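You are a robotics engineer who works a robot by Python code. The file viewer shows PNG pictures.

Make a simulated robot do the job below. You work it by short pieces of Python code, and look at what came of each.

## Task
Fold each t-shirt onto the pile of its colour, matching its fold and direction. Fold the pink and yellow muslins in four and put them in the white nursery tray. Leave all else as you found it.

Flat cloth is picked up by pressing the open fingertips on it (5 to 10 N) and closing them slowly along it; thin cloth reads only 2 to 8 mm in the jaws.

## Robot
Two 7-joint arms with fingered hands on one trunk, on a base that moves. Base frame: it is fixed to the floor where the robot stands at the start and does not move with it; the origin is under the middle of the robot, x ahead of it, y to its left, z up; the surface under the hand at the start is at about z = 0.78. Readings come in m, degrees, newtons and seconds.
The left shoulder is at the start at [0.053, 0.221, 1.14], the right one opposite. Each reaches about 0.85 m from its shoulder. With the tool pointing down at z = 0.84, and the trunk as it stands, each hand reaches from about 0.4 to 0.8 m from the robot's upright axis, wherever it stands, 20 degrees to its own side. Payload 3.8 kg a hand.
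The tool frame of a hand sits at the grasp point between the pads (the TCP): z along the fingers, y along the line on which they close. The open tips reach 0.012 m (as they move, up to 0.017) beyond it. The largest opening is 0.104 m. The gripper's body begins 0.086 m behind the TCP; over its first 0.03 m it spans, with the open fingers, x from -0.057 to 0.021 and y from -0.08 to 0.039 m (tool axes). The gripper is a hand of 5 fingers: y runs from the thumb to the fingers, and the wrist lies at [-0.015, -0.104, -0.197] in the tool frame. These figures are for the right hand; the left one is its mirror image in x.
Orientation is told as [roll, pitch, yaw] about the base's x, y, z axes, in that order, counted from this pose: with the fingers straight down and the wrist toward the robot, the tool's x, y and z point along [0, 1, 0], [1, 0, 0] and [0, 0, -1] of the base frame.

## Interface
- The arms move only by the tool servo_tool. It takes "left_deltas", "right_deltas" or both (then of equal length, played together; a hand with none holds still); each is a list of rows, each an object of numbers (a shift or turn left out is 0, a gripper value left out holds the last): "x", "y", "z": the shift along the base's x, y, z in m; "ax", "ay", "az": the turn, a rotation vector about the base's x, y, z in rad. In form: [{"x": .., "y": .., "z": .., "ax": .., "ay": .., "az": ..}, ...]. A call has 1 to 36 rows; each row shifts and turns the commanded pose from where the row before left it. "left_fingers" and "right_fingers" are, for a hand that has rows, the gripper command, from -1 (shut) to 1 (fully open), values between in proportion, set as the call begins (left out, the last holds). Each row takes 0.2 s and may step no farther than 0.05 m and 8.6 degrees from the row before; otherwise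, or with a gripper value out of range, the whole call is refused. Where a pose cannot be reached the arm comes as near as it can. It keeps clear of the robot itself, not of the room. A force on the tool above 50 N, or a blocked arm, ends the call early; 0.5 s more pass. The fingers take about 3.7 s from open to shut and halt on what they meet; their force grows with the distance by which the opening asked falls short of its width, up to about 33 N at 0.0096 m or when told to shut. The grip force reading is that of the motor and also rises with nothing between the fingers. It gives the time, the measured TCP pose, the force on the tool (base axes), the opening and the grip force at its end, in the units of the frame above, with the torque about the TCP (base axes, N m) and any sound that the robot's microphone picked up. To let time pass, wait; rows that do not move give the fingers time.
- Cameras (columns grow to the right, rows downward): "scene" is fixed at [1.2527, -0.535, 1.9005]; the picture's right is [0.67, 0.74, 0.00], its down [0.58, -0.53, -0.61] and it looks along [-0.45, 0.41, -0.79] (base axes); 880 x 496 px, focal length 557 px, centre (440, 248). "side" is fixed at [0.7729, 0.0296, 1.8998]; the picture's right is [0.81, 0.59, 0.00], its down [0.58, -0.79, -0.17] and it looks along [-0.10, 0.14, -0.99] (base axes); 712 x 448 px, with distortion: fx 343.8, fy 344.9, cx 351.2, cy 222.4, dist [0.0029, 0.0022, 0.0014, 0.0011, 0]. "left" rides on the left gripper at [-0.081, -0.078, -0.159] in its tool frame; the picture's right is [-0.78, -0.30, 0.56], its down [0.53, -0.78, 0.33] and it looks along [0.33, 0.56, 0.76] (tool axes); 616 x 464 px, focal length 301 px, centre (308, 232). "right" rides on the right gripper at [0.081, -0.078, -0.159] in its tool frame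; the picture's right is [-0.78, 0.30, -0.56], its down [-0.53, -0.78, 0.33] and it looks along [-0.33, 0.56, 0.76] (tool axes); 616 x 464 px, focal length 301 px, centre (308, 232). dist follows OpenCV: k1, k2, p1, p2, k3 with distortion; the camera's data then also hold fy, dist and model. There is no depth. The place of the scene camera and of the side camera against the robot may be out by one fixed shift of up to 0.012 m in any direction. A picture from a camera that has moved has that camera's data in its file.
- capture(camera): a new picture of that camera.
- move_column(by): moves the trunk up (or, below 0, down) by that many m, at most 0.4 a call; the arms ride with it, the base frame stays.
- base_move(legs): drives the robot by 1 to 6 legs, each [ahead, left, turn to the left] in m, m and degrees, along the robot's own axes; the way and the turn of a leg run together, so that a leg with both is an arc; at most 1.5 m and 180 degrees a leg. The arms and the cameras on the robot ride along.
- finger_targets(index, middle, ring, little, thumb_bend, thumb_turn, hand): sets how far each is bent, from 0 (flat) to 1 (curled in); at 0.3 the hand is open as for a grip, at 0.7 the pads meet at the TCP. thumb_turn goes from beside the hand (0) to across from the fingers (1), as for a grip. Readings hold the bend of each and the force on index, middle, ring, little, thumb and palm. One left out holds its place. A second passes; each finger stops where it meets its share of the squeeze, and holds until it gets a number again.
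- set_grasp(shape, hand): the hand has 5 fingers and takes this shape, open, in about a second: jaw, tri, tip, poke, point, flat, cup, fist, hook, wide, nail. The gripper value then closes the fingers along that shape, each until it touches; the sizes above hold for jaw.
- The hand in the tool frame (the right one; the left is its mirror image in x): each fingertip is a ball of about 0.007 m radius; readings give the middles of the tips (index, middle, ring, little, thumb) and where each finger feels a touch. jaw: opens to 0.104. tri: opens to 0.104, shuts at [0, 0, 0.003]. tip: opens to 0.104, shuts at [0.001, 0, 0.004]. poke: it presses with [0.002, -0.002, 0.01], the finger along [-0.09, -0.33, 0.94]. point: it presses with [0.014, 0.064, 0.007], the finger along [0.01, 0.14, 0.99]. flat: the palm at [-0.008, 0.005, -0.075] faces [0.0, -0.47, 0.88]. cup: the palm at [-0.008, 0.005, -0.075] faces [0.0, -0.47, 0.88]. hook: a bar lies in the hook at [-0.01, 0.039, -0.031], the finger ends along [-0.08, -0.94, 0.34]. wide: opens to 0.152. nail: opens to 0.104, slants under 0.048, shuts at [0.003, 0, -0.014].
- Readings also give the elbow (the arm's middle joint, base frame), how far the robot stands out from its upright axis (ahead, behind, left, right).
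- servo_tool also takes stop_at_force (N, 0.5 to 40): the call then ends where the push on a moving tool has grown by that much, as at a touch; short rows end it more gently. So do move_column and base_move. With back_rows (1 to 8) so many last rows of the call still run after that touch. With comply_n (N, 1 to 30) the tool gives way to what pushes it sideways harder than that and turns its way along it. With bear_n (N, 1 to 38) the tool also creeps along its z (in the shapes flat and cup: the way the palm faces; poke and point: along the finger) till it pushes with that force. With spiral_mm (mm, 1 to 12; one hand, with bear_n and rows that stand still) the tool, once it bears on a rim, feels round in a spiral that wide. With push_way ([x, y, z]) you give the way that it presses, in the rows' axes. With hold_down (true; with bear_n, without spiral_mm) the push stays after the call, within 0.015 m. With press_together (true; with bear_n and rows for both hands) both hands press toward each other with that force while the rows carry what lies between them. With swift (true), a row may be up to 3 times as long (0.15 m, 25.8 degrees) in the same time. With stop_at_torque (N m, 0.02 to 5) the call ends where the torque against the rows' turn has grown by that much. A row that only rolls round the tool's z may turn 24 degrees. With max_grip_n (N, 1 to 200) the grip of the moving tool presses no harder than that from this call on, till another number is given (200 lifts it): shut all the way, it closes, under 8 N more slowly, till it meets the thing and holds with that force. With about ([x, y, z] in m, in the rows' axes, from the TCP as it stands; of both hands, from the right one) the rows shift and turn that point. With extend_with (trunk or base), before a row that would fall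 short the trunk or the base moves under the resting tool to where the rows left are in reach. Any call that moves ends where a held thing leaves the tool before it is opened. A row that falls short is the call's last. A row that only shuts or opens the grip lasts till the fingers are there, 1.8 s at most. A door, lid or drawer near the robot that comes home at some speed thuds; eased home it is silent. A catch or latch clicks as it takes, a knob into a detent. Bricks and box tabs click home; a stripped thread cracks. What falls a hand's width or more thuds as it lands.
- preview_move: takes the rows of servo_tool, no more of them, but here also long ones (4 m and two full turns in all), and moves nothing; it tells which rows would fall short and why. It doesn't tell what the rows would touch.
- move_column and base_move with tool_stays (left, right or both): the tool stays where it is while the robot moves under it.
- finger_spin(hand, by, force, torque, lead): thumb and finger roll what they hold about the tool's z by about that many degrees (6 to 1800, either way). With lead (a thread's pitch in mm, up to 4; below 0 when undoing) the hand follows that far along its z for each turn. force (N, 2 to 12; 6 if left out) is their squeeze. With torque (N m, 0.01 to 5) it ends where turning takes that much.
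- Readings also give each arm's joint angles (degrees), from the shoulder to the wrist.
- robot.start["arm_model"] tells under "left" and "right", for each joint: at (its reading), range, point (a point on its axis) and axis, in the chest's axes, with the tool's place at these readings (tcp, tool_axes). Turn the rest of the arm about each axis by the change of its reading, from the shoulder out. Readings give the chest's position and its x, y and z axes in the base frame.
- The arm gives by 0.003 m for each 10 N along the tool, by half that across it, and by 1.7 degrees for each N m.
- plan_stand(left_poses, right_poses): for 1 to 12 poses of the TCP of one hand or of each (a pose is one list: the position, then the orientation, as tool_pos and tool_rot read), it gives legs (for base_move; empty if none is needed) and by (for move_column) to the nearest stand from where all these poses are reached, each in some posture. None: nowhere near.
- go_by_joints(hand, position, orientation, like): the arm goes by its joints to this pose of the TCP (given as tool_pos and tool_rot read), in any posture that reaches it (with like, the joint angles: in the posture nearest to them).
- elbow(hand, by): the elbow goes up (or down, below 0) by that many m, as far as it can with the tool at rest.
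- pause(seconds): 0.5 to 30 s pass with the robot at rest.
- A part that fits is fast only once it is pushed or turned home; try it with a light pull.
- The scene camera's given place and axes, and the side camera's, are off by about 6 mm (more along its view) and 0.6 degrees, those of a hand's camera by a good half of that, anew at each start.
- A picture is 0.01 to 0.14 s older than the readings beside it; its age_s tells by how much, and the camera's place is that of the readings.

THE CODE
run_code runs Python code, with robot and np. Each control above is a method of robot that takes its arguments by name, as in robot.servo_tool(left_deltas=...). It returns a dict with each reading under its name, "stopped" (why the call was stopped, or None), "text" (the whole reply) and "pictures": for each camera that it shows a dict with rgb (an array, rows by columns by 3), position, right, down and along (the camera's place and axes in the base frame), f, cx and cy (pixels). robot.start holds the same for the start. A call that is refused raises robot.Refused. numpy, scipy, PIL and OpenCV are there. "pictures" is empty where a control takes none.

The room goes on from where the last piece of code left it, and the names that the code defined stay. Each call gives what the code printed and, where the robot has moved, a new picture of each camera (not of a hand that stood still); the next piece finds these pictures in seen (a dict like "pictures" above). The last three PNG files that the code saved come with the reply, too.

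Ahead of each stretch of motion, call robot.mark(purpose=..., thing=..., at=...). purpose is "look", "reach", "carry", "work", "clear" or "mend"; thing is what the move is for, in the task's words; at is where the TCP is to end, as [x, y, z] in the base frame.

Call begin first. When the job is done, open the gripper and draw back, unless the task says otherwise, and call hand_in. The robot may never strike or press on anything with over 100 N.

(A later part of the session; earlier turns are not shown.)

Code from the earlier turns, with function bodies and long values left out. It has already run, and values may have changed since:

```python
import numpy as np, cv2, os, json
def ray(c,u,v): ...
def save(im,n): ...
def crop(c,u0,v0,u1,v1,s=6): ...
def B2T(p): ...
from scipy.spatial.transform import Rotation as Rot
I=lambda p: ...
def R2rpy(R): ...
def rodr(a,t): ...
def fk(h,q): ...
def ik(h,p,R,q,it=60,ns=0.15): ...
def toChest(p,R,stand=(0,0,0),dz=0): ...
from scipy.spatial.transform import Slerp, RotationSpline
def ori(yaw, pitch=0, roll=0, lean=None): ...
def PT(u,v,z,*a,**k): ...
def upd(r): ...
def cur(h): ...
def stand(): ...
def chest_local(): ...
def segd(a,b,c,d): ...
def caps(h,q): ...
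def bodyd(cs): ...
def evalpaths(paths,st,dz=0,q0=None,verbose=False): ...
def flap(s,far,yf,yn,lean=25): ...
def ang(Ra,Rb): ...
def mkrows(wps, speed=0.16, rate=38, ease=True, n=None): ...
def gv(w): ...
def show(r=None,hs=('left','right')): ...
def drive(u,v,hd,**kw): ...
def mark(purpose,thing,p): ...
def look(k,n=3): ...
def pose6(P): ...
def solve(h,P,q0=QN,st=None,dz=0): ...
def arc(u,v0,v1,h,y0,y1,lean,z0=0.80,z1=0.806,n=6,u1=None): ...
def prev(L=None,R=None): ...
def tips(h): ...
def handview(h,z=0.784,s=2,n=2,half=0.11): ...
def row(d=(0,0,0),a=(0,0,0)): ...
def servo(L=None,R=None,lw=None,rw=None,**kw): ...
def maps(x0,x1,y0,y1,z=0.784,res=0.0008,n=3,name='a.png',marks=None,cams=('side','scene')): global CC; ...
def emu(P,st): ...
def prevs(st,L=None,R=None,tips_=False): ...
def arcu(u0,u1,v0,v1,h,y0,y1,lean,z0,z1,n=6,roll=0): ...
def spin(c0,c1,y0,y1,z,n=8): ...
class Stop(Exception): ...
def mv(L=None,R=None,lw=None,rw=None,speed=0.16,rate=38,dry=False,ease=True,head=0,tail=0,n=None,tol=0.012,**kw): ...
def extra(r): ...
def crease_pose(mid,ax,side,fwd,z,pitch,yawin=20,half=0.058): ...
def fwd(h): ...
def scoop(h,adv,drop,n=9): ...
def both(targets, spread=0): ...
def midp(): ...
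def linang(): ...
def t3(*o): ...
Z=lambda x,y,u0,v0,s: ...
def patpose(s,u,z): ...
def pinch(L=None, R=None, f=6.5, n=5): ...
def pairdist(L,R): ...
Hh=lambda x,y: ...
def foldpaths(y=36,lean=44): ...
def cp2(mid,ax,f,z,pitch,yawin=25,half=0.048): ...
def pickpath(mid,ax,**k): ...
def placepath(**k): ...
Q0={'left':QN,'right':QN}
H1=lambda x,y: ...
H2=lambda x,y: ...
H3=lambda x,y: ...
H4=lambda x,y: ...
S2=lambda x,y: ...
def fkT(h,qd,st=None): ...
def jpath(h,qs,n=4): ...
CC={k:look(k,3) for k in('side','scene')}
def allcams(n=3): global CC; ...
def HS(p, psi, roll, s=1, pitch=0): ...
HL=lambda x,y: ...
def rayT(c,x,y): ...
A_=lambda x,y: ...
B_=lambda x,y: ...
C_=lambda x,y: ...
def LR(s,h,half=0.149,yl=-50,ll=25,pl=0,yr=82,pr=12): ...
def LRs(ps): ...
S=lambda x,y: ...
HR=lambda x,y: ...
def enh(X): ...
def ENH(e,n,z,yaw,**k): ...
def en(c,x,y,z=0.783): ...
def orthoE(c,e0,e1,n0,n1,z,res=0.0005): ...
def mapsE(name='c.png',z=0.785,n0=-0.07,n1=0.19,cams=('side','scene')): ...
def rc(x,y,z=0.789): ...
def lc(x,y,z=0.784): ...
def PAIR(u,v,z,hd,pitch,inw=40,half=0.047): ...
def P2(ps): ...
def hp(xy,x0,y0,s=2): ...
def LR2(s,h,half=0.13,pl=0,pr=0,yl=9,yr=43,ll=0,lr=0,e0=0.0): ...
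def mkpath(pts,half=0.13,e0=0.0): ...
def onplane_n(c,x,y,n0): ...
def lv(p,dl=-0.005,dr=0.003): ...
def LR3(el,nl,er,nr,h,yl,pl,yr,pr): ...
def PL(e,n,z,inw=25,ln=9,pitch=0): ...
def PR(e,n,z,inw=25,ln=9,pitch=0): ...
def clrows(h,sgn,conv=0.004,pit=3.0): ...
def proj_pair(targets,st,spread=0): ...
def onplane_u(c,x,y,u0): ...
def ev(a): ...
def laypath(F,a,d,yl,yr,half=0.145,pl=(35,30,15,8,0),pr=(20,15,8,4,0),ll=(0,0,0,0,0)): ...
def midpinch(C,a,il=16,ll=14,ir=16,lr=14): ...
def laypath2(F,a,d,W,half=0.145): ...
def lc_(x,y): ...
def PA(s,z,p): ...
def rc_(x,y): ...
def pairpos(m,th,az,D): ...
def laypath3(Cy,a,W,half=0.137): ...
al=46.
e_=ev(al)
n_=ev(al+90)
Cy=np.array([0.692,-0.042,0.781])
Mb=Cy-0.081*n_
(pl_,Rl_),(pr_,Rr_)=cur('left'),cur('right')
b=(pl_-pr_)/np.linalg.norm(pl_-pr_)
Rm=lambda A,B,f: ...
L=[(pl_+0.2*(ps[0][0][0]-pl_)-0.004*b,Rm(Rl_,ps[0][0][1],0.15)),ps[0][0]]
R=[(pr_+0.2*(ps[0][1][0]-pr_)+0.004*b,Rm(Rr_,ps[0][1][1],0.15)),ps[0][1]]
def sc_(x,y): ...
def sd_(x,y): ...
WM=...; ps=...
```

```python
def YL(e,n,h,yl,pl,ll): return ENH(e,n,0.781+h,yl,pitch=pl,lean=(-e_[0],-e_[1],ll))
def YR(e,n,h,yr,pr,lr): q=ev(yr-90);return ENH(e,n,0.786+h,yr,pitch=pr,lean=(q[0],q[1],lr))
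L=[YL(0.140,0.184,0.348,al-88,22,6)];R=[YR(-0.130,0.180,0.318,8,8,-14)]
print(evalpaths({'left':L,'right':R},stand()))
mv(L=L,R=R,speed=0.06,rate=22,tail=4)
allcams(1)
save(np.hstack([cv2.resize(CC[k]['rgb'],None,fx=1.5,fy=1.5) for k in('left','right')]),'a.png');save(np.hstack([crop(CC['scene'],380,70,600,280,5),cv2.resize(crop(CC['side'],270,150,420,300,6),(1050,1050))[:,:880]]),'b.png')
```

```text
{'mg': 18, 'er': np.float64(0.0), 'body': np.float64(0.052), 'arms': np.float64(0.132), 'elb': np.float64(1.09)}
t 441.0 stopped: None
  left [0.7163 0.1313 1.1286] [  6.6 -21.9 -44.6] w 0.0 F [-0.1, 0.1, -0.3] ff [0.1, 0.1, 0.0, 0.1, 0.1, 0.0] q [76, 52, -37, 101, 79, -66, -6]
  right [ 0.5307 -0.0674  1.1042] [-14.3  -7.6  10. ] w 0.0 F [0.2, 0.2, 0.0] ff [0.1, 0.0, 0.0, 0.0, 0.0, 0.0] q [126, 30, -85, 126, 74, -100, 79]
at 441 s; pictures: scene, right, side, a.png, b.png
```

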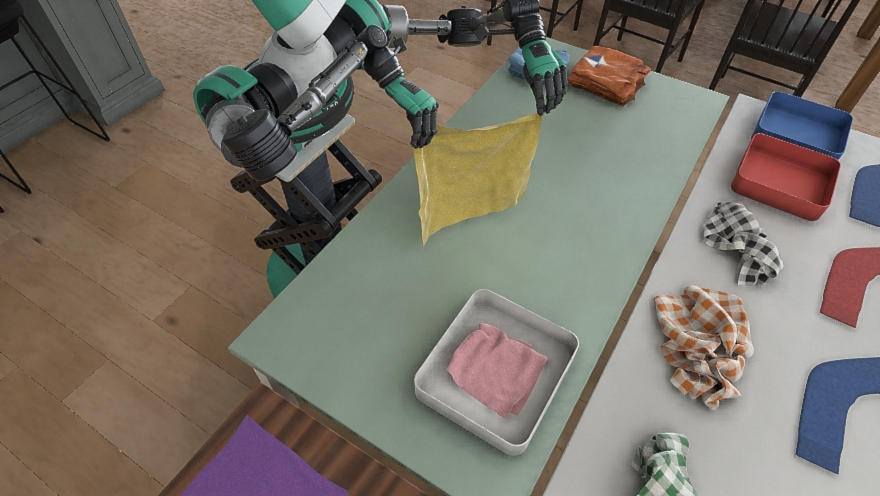

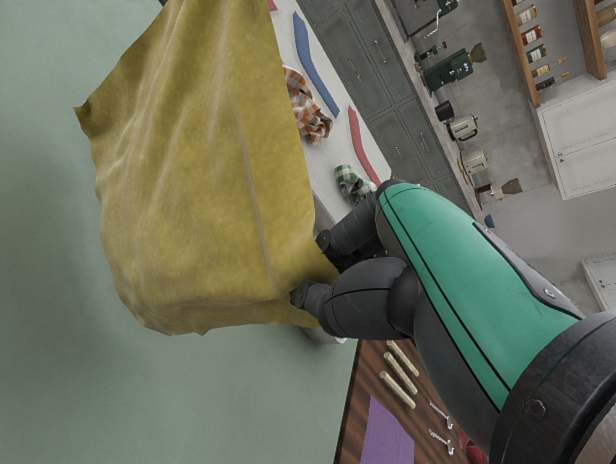

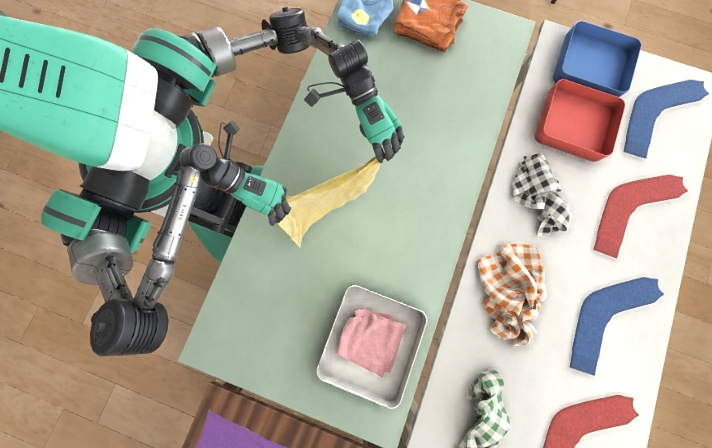

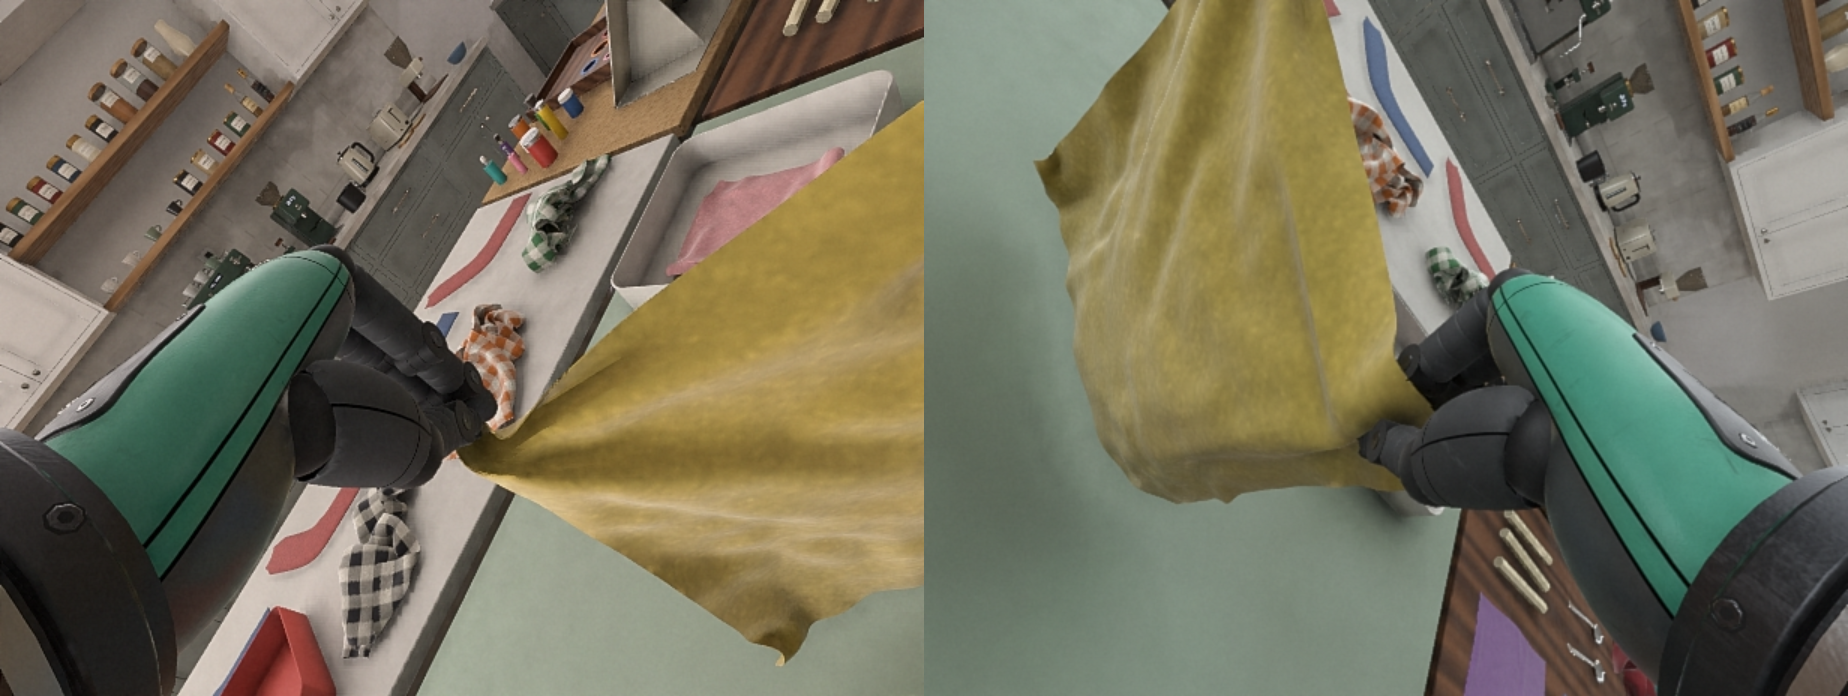

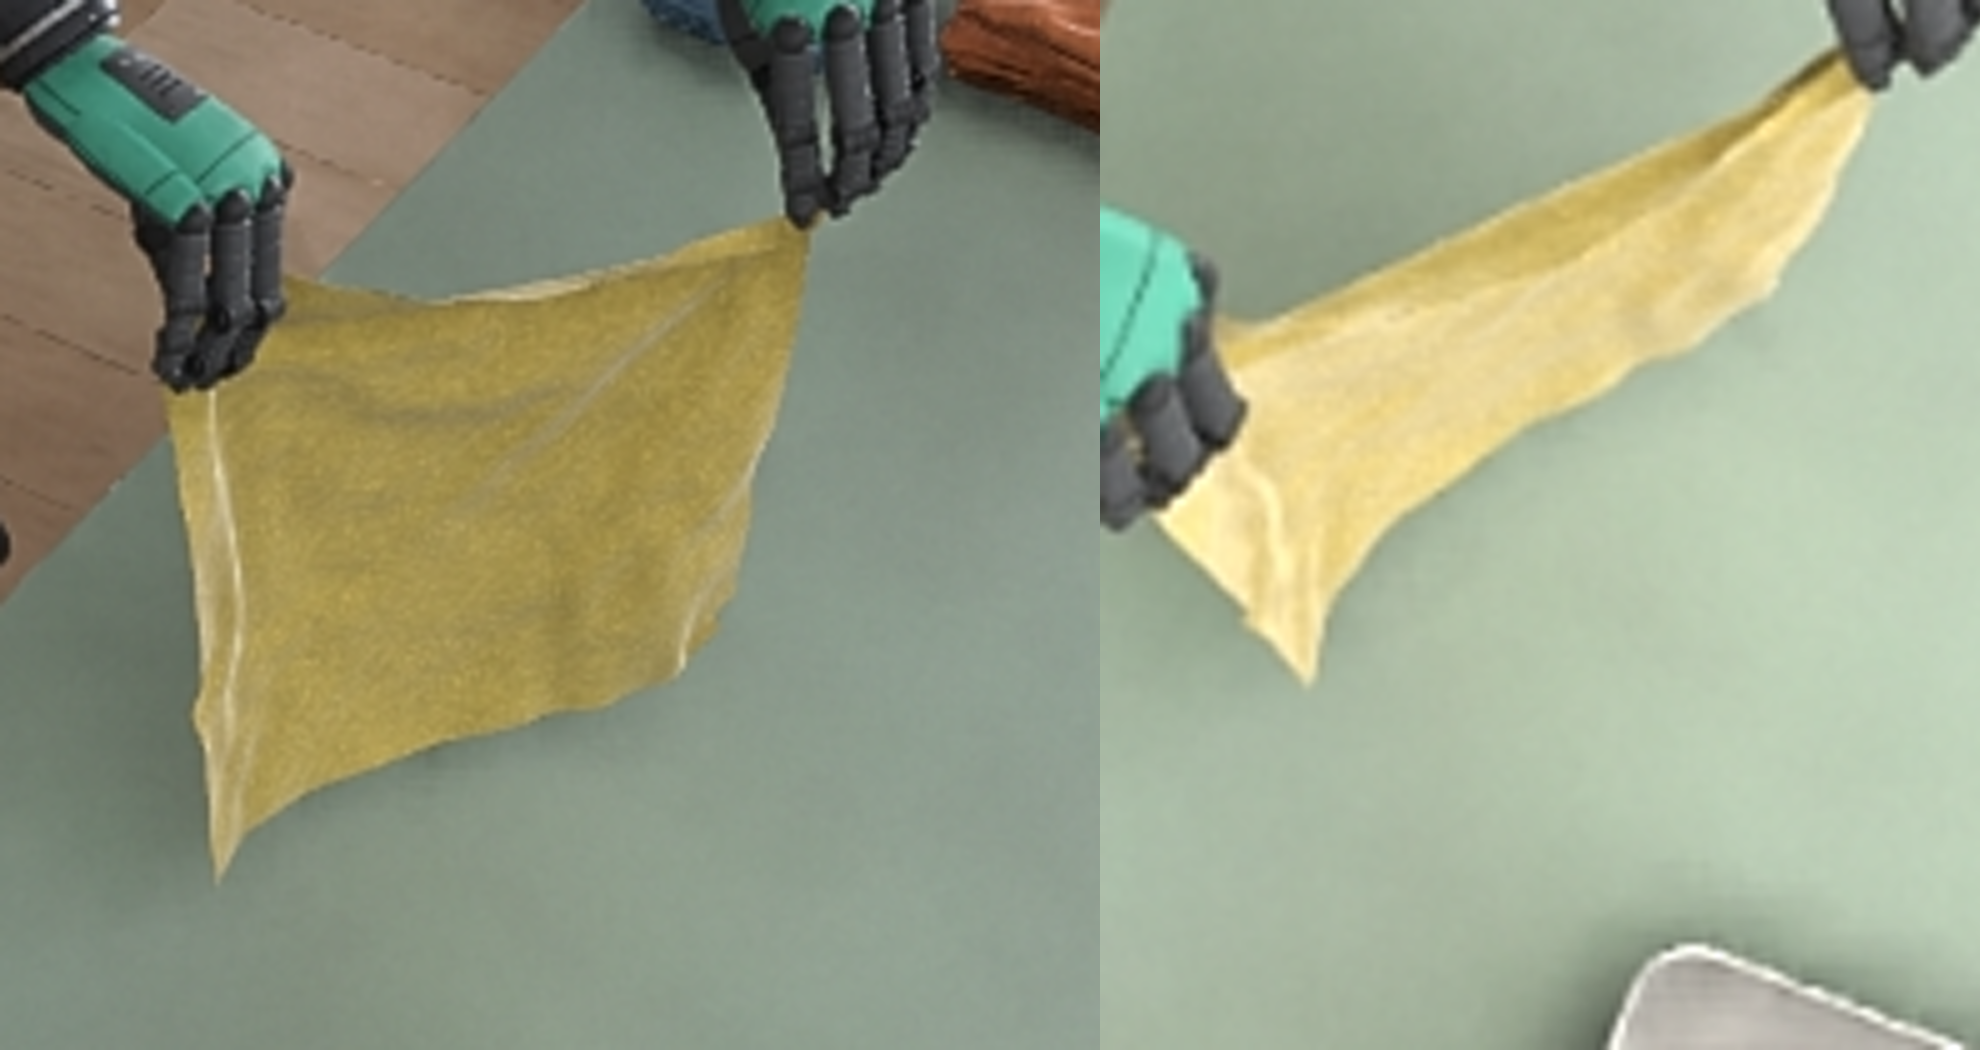

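```python
allcams()
save(np.hstack([CC['left']['rgb'],CC['right']['rgb']]),'a.png')
save(np.hstack([cv2.resize(CC['scene']['rgb'],None,fx=1.2,fy=1.2)[:537], cv2.resize(CC['side']['rgb'],None,fx=1.2,fy=1.2)[:537]]),'b.png')
for h in('left','right'): print(h,cur(h)[0].round(3),enh(cur(h)[0]) if 'enh' in globals() else '')
```

```text
left [0.716 0.131 1.129] [0.142 0.184 0.348]
right [ 0.531 -0.067  1.104] [-0.13   0.179  0.323]
at 441 s; pictures: a.png, b.png
```

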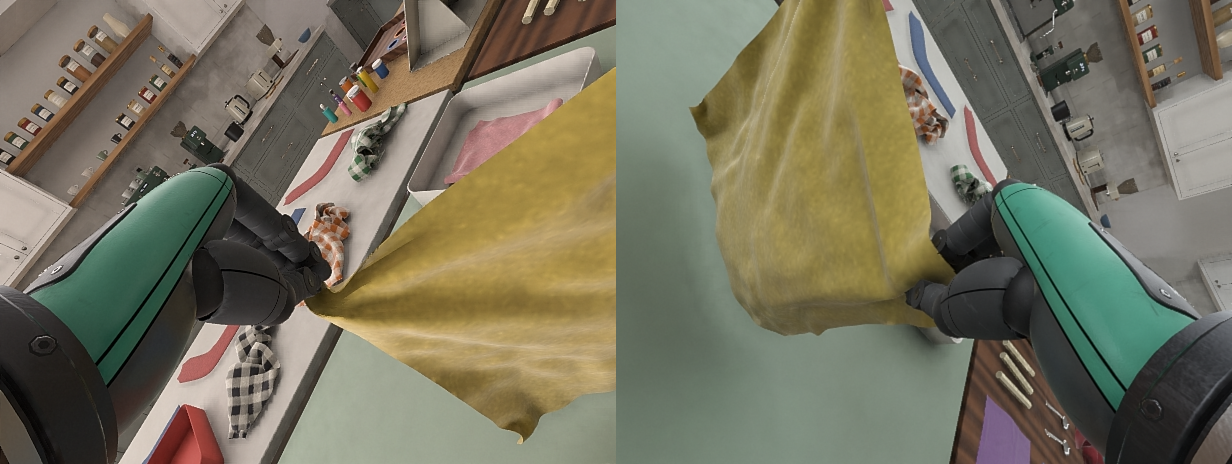

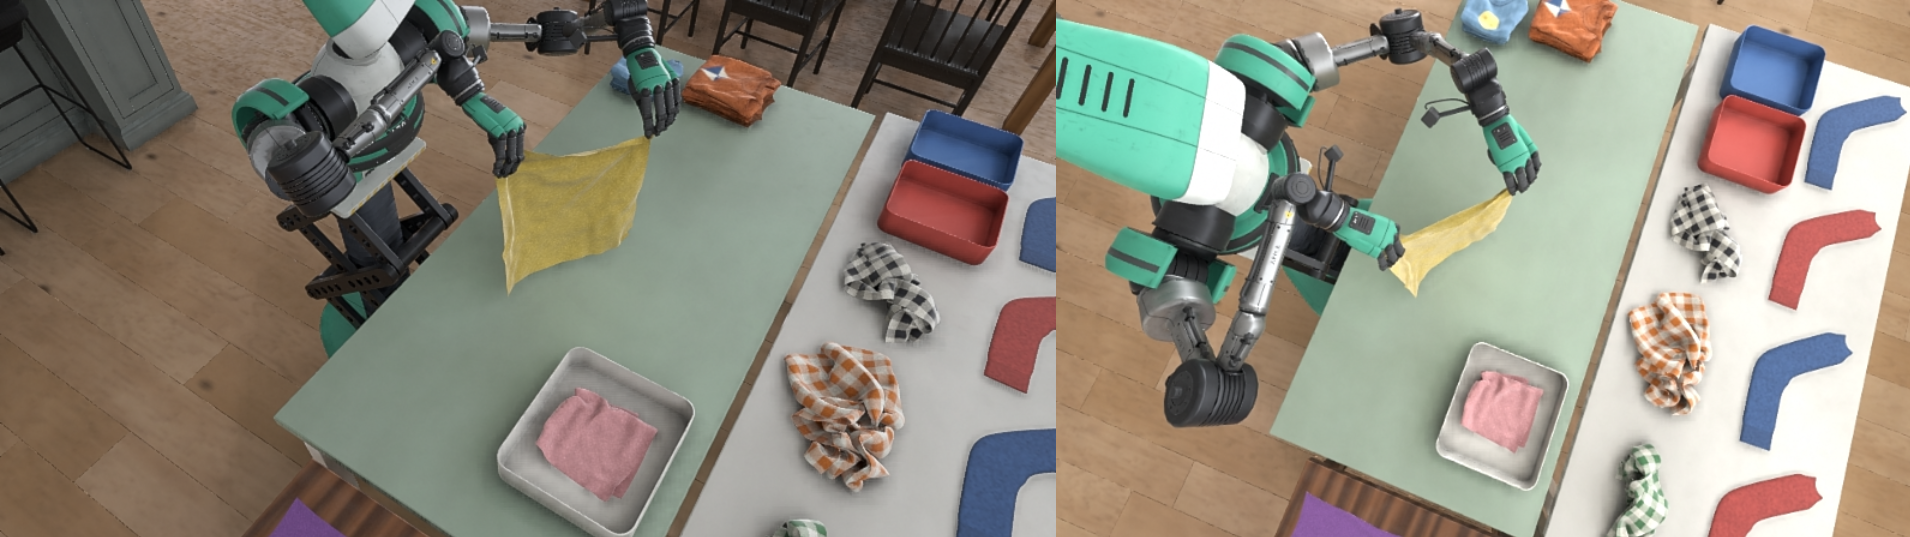

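```python
a=crop(CC['scene'],380,100,580,280,5);b=crop(CC['side'],250,120,430,270,6)
save(np.hstack([a,b[:900,:990]]),'a.png')
```

```text
at 441 s; pictures: a.png
```

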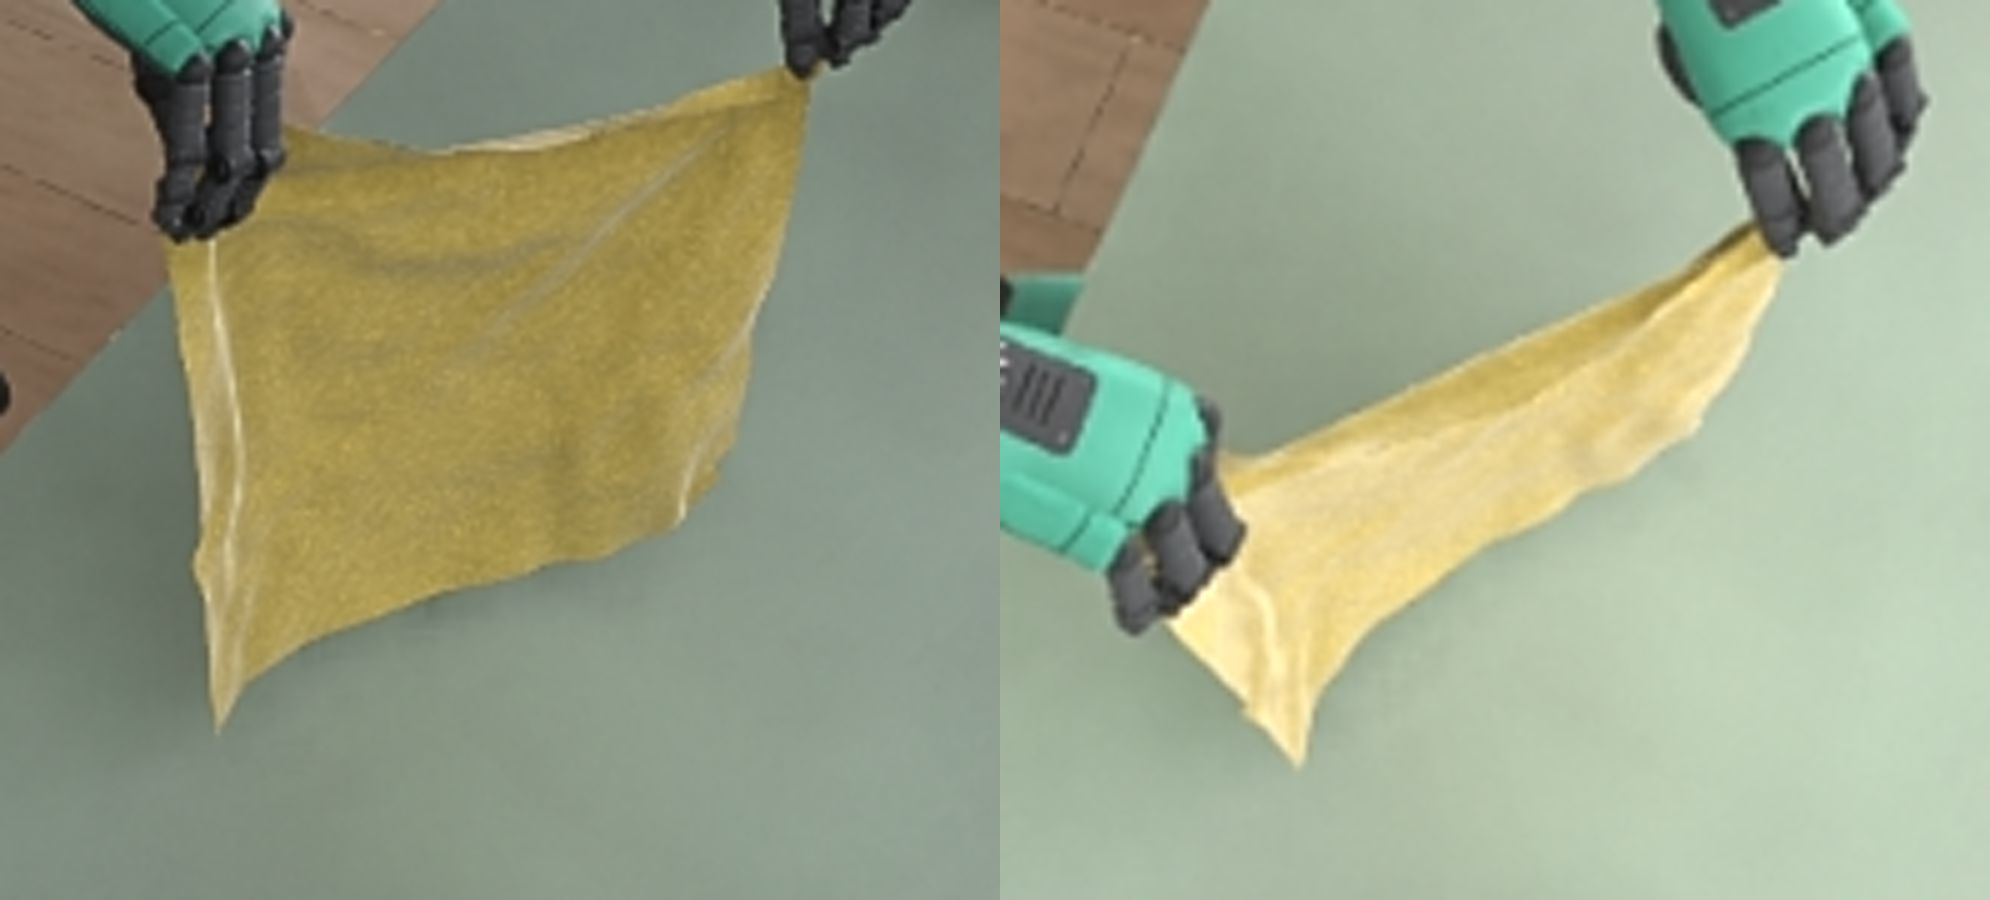

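```python
def sc(x,y): return (CC['scene'],380+(x+.5)/5-.5,100+(y+.5)/5-.5)
def sd(x,y): return (CC['side'],250+(x-1000+.5)/6-.5,120+(y+.5)/6-.5)
for p,q in [((218,733),(1298,770)),((196,570),(1246,710)),((684,520),(1698,432)),((310,638),(1370,635))]:
    X=t3(sc(*p),sd(*q));print('   enh',enh(X))
```

```text
[ 0.565 -0.13   0.814] [[-0.4, -0.1], [0.4, 0.0]]
   enh [-0.151  0.111  0.033]
[ 0.547 -0.116  0.911] [[-0.2, -0.0], [0.2, 0.0]]
   enh [-0.154  0.134  0.13 ]
[0.699 0.116 0.822] [[-0.2, -0.0], [0.2, 0.0]]
   enh [0.119 0.186 0.041]
[ 0.571 -0.05   0.811] [[0.3, 0.1], [-0.2, 0.0]]
   enh [-0.089  0.163  0.03 ]
at 441 s; pictures: none, as the robot has not moved
```

```python
L=[YL(0.142,0.212,0.320,al-88,22,7),YL(0.152,0.185,0.296,al-88,22,9),YL(0.172,0.112,0.287,al-87,22,12)]
R=[YR(-0.128,0.210,0.290,8,8,-14),YR(-0.119,0.183,0.268,8,8,-14),YR(-0.099,0.110,0.259,9,7,-14)]
print(mv(L,R,speed=0.1,dry=True))
for l,r in zip(L,R): print(l[0].round(3),r[0].round(3),np.linalg.norm(l[0]-r[0]).round(4))
L2=L+[YL(0.172,0.03,0.235,al-86,22,16),YL(0.172,-0.05,0.17,al-85,20,20)]
R2=R+[YR(-0.099,0.03,0.21,10,5,-14),YR(-0.099,-0.05,0.145,10,5,-14)]
print(mv(L2,R2,speed=0.1,dry=True))
```

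```text
rows 9 every row is in reach
True
[0.696 0.151 1.101] [ 0.51  -0.044  1.076] 0.2712
[0.723 0.14  1.077] [ 0.536 -0.057  1.054] 0.272
[0.789 0.103 1.068] [ 0.602 -0.093  1.045] 0.272
rows 19 every row is in reach
True
at 441 s; pictures: scene, side
```

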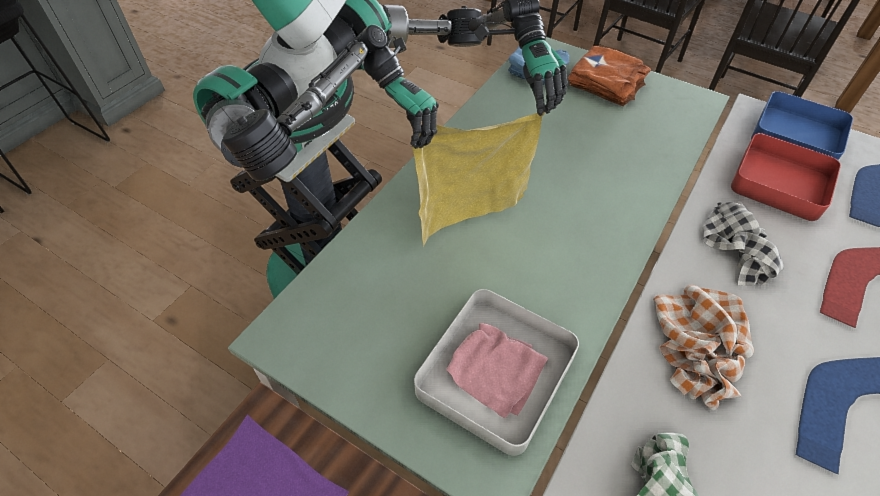

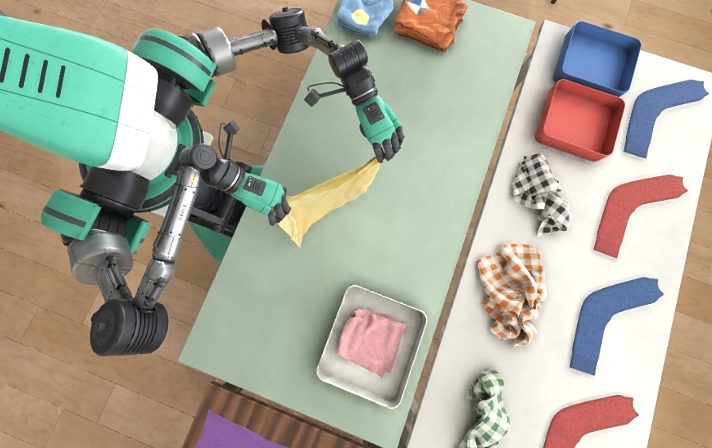

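```python
show()
mark('work','yellow muslin',L[-1])
mv(L,R,speed=0.09)
allcams()
mapsE(n0=0.0,n1=0.28)
save(np.hstack([CC['left']['rgb'],CC['right']['rgb']]),'a.png')
```

```text
left [0.7163 0.1313 1.1286] [  6.6 -21.9 -44.6] w 0.0 F [-0.1, 0.1, -0.3] ff [0.1, 0.1, 0.0, 0.1, 0.1, 0.0] q [76, 52, -37, 101, 79, -66, -6]
  right [ 0.5307 -0.0674  1.1042] [-14.3  -7.6  10. ] w 0.0 F [0.2, 0.2, 0.0] ff [0.1, 0.0, 0.0, 0.0, 0.0, 0.0] q [126, 30, -85, 126, 74, -100, 79]
t 443.5 stopped: None
  left [0.789  0.1029 1.0682] [ 12.5 -22.2 -45.6] w 0.0 F [-0.3, -0.1, -0.6] ff [0.0, 0.0, 0.1, 0.1, 0.1, 0.0] q [75, 42, -44, 90, 68, -58, -12]
  right [ 0.602  -0.0935  1.0446] [-14.1  -6.9  10.5] w 0.0 F [0.4, 0.4, 0.0] ff [0.0, 0.0, 0.0, 0.0, 0.1, 0.0] q [119, 35, -94, 121, 63, -89, 72]
at 444 s; pictures: scene, right, left, side, c.png, a.png
```

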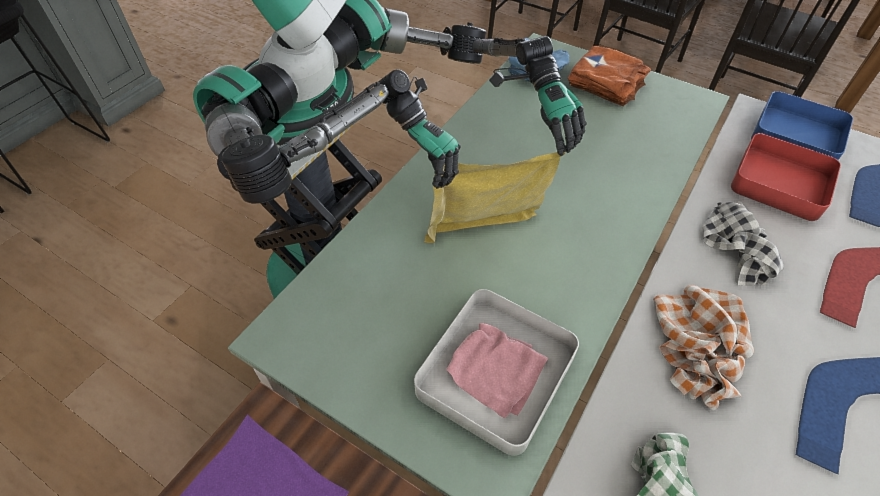

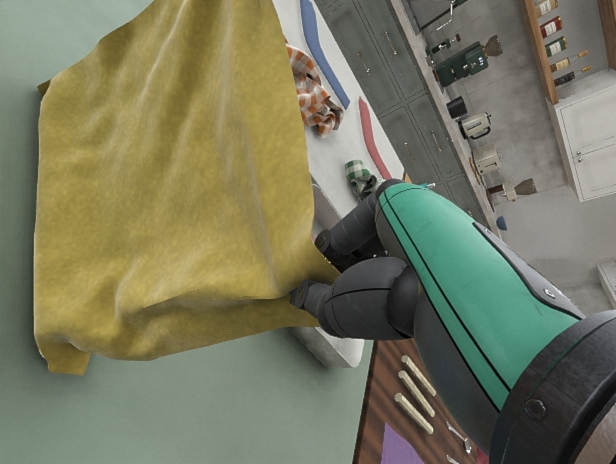

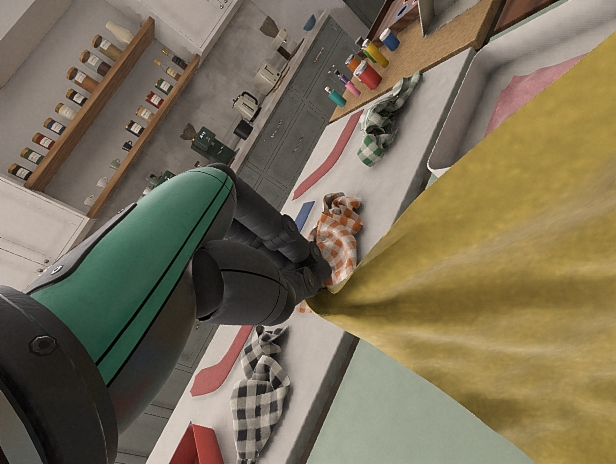

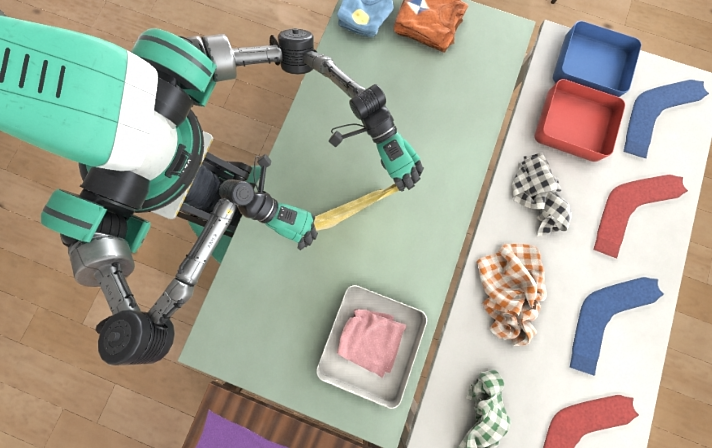

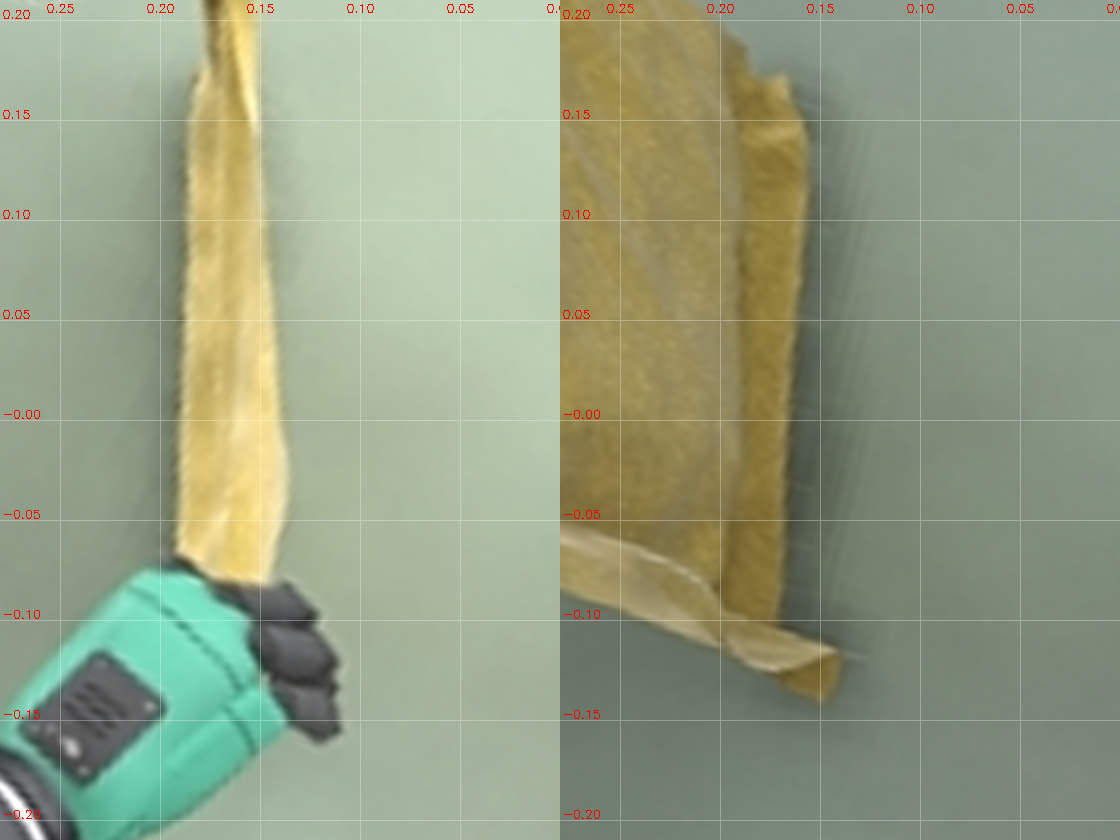

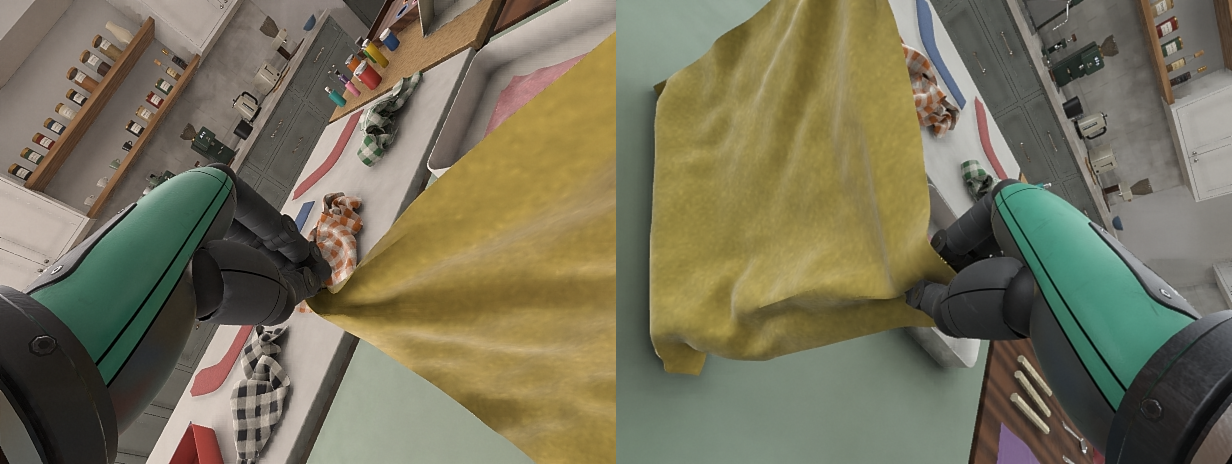

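```python
a=crop(CC['scene'],410,140,570,260,7)
b=crop(CC['right'],0,50,200,400,2.4)
save(np.hstack([a,b[:840]]),'a.png')
# silhouette rays in the n-h plane at e=0.03
def nh(c,u,v):
    p,d=ray(c,u,v);p=B2T(p);d=B2T(d);return np.array([(p-Mb)@e_,(p-Mb)@n_,p[2]-0.781]),np.array([d@e_,d@n_,d[2]])
for uv in [(39,140),(36,200),(34,260),(34,320)]:
    p,d=nh(CC['right'],*uv)
    print(uv,[ (p+d*(h-p[2])/d[2]).round(3).tolist() for h in(0.005,0.02,0.04)])
```

```text
(39, 140) [[0.112, 0.187, 0.005], [0.103, 0.19, 0.02], [0.092, 0.193, 0.04]]
(36, 200) [[0.042, 0.189, 0.005], [0.037, 0.192, 0.02], [0.029, 0.195, 0.04]]
(34, 260) [[-0.02, 0.191, 0.005], [-0.024, 0.193, 0.02], [-0.028, 0.197, 0.04]]
(34, 320) [[-0.078, 0.19, 0.005], [-0.079, 0.193, 0.02], [-0.08, 0.196, 0.04]]
at 444 s; pictures: a.png
```

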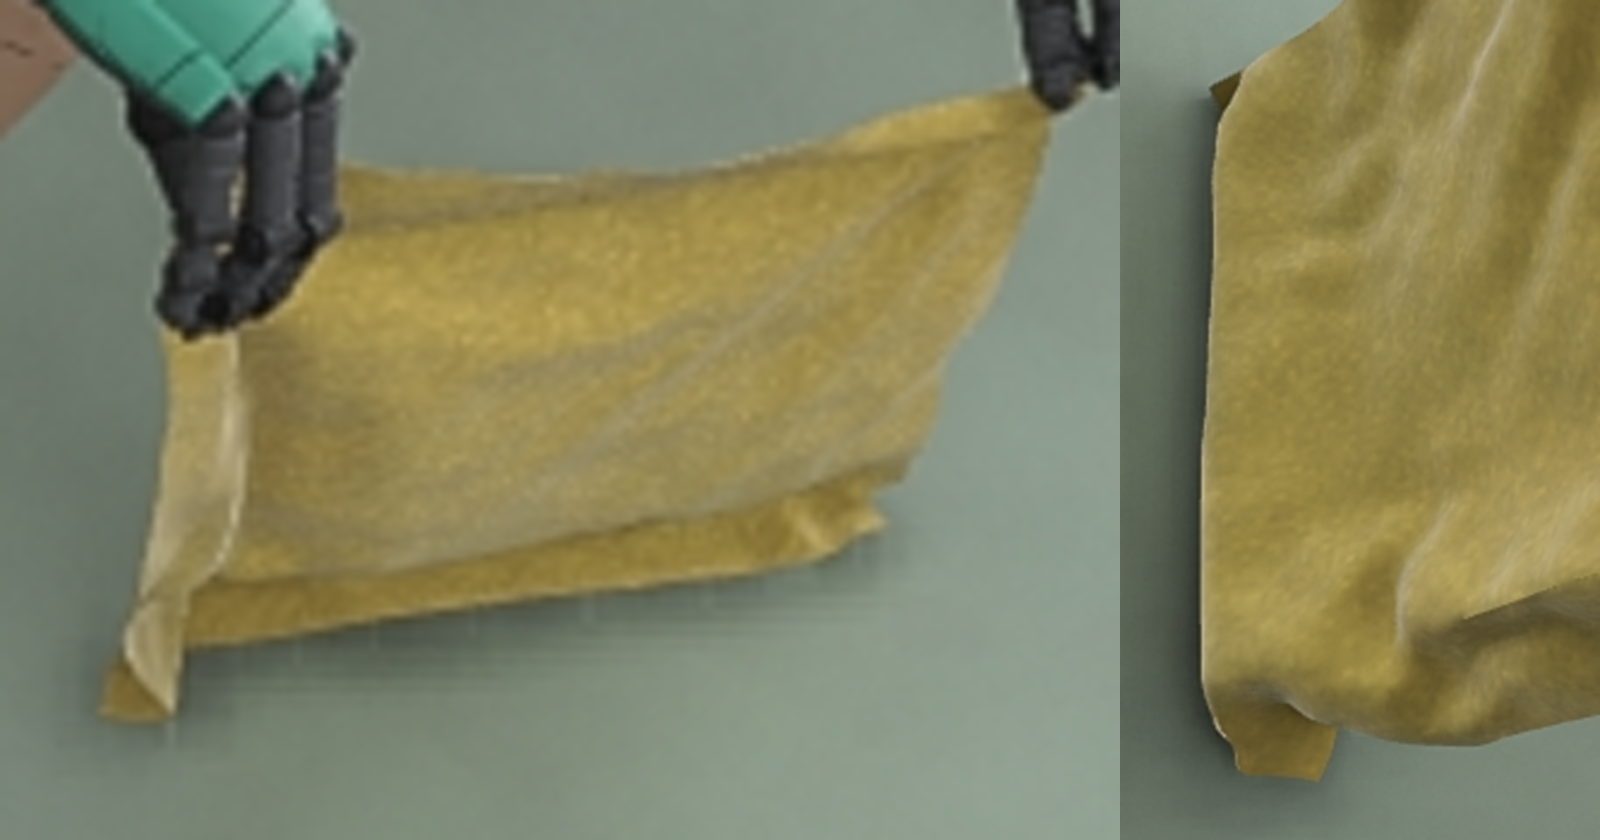

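```python
L=[YL(0.175,0.104,0.313,al-87,22,12)];R=[YR(-0.096,0.102,0.285,9,7,-14)]
mark('work','yellow muslin',L[-1])
mv(L,R,speed=0.06)
allcams()
a=crop(CC['scene'],410,130,570,260,6)
b=crop(CC['right'],0,50,200,400,2.4)
save(np.hstack([a,b[:780]]),'a.png')
mapsE(n0=0.0,n1=0.24)
```

```text
t 445.2 stopped: None
  left [0.797  0.1006 1.094 ] [ 13.  -22.3 -45.9] w 0.0 F [-0.4, 0.1, -0.1] ff [0.0, 0.0, 0.0, 0.0, 0.1, 0.1] q [78, 40, -44, 87, 69, -60, -12]
  right [ 0.6102 -0.0958  1.071 ] [-14.1  -6.9  10.9] w 0.0 F [0.2, 0.1, -0.3] ff [0.0, 0.0, 0.1, 0.0, 0.0, 0.1] q [122, 35, -93, 118, 66, -88, 68]
at 446 s; pictures: scene, right, left, side, a.png, c.png
```

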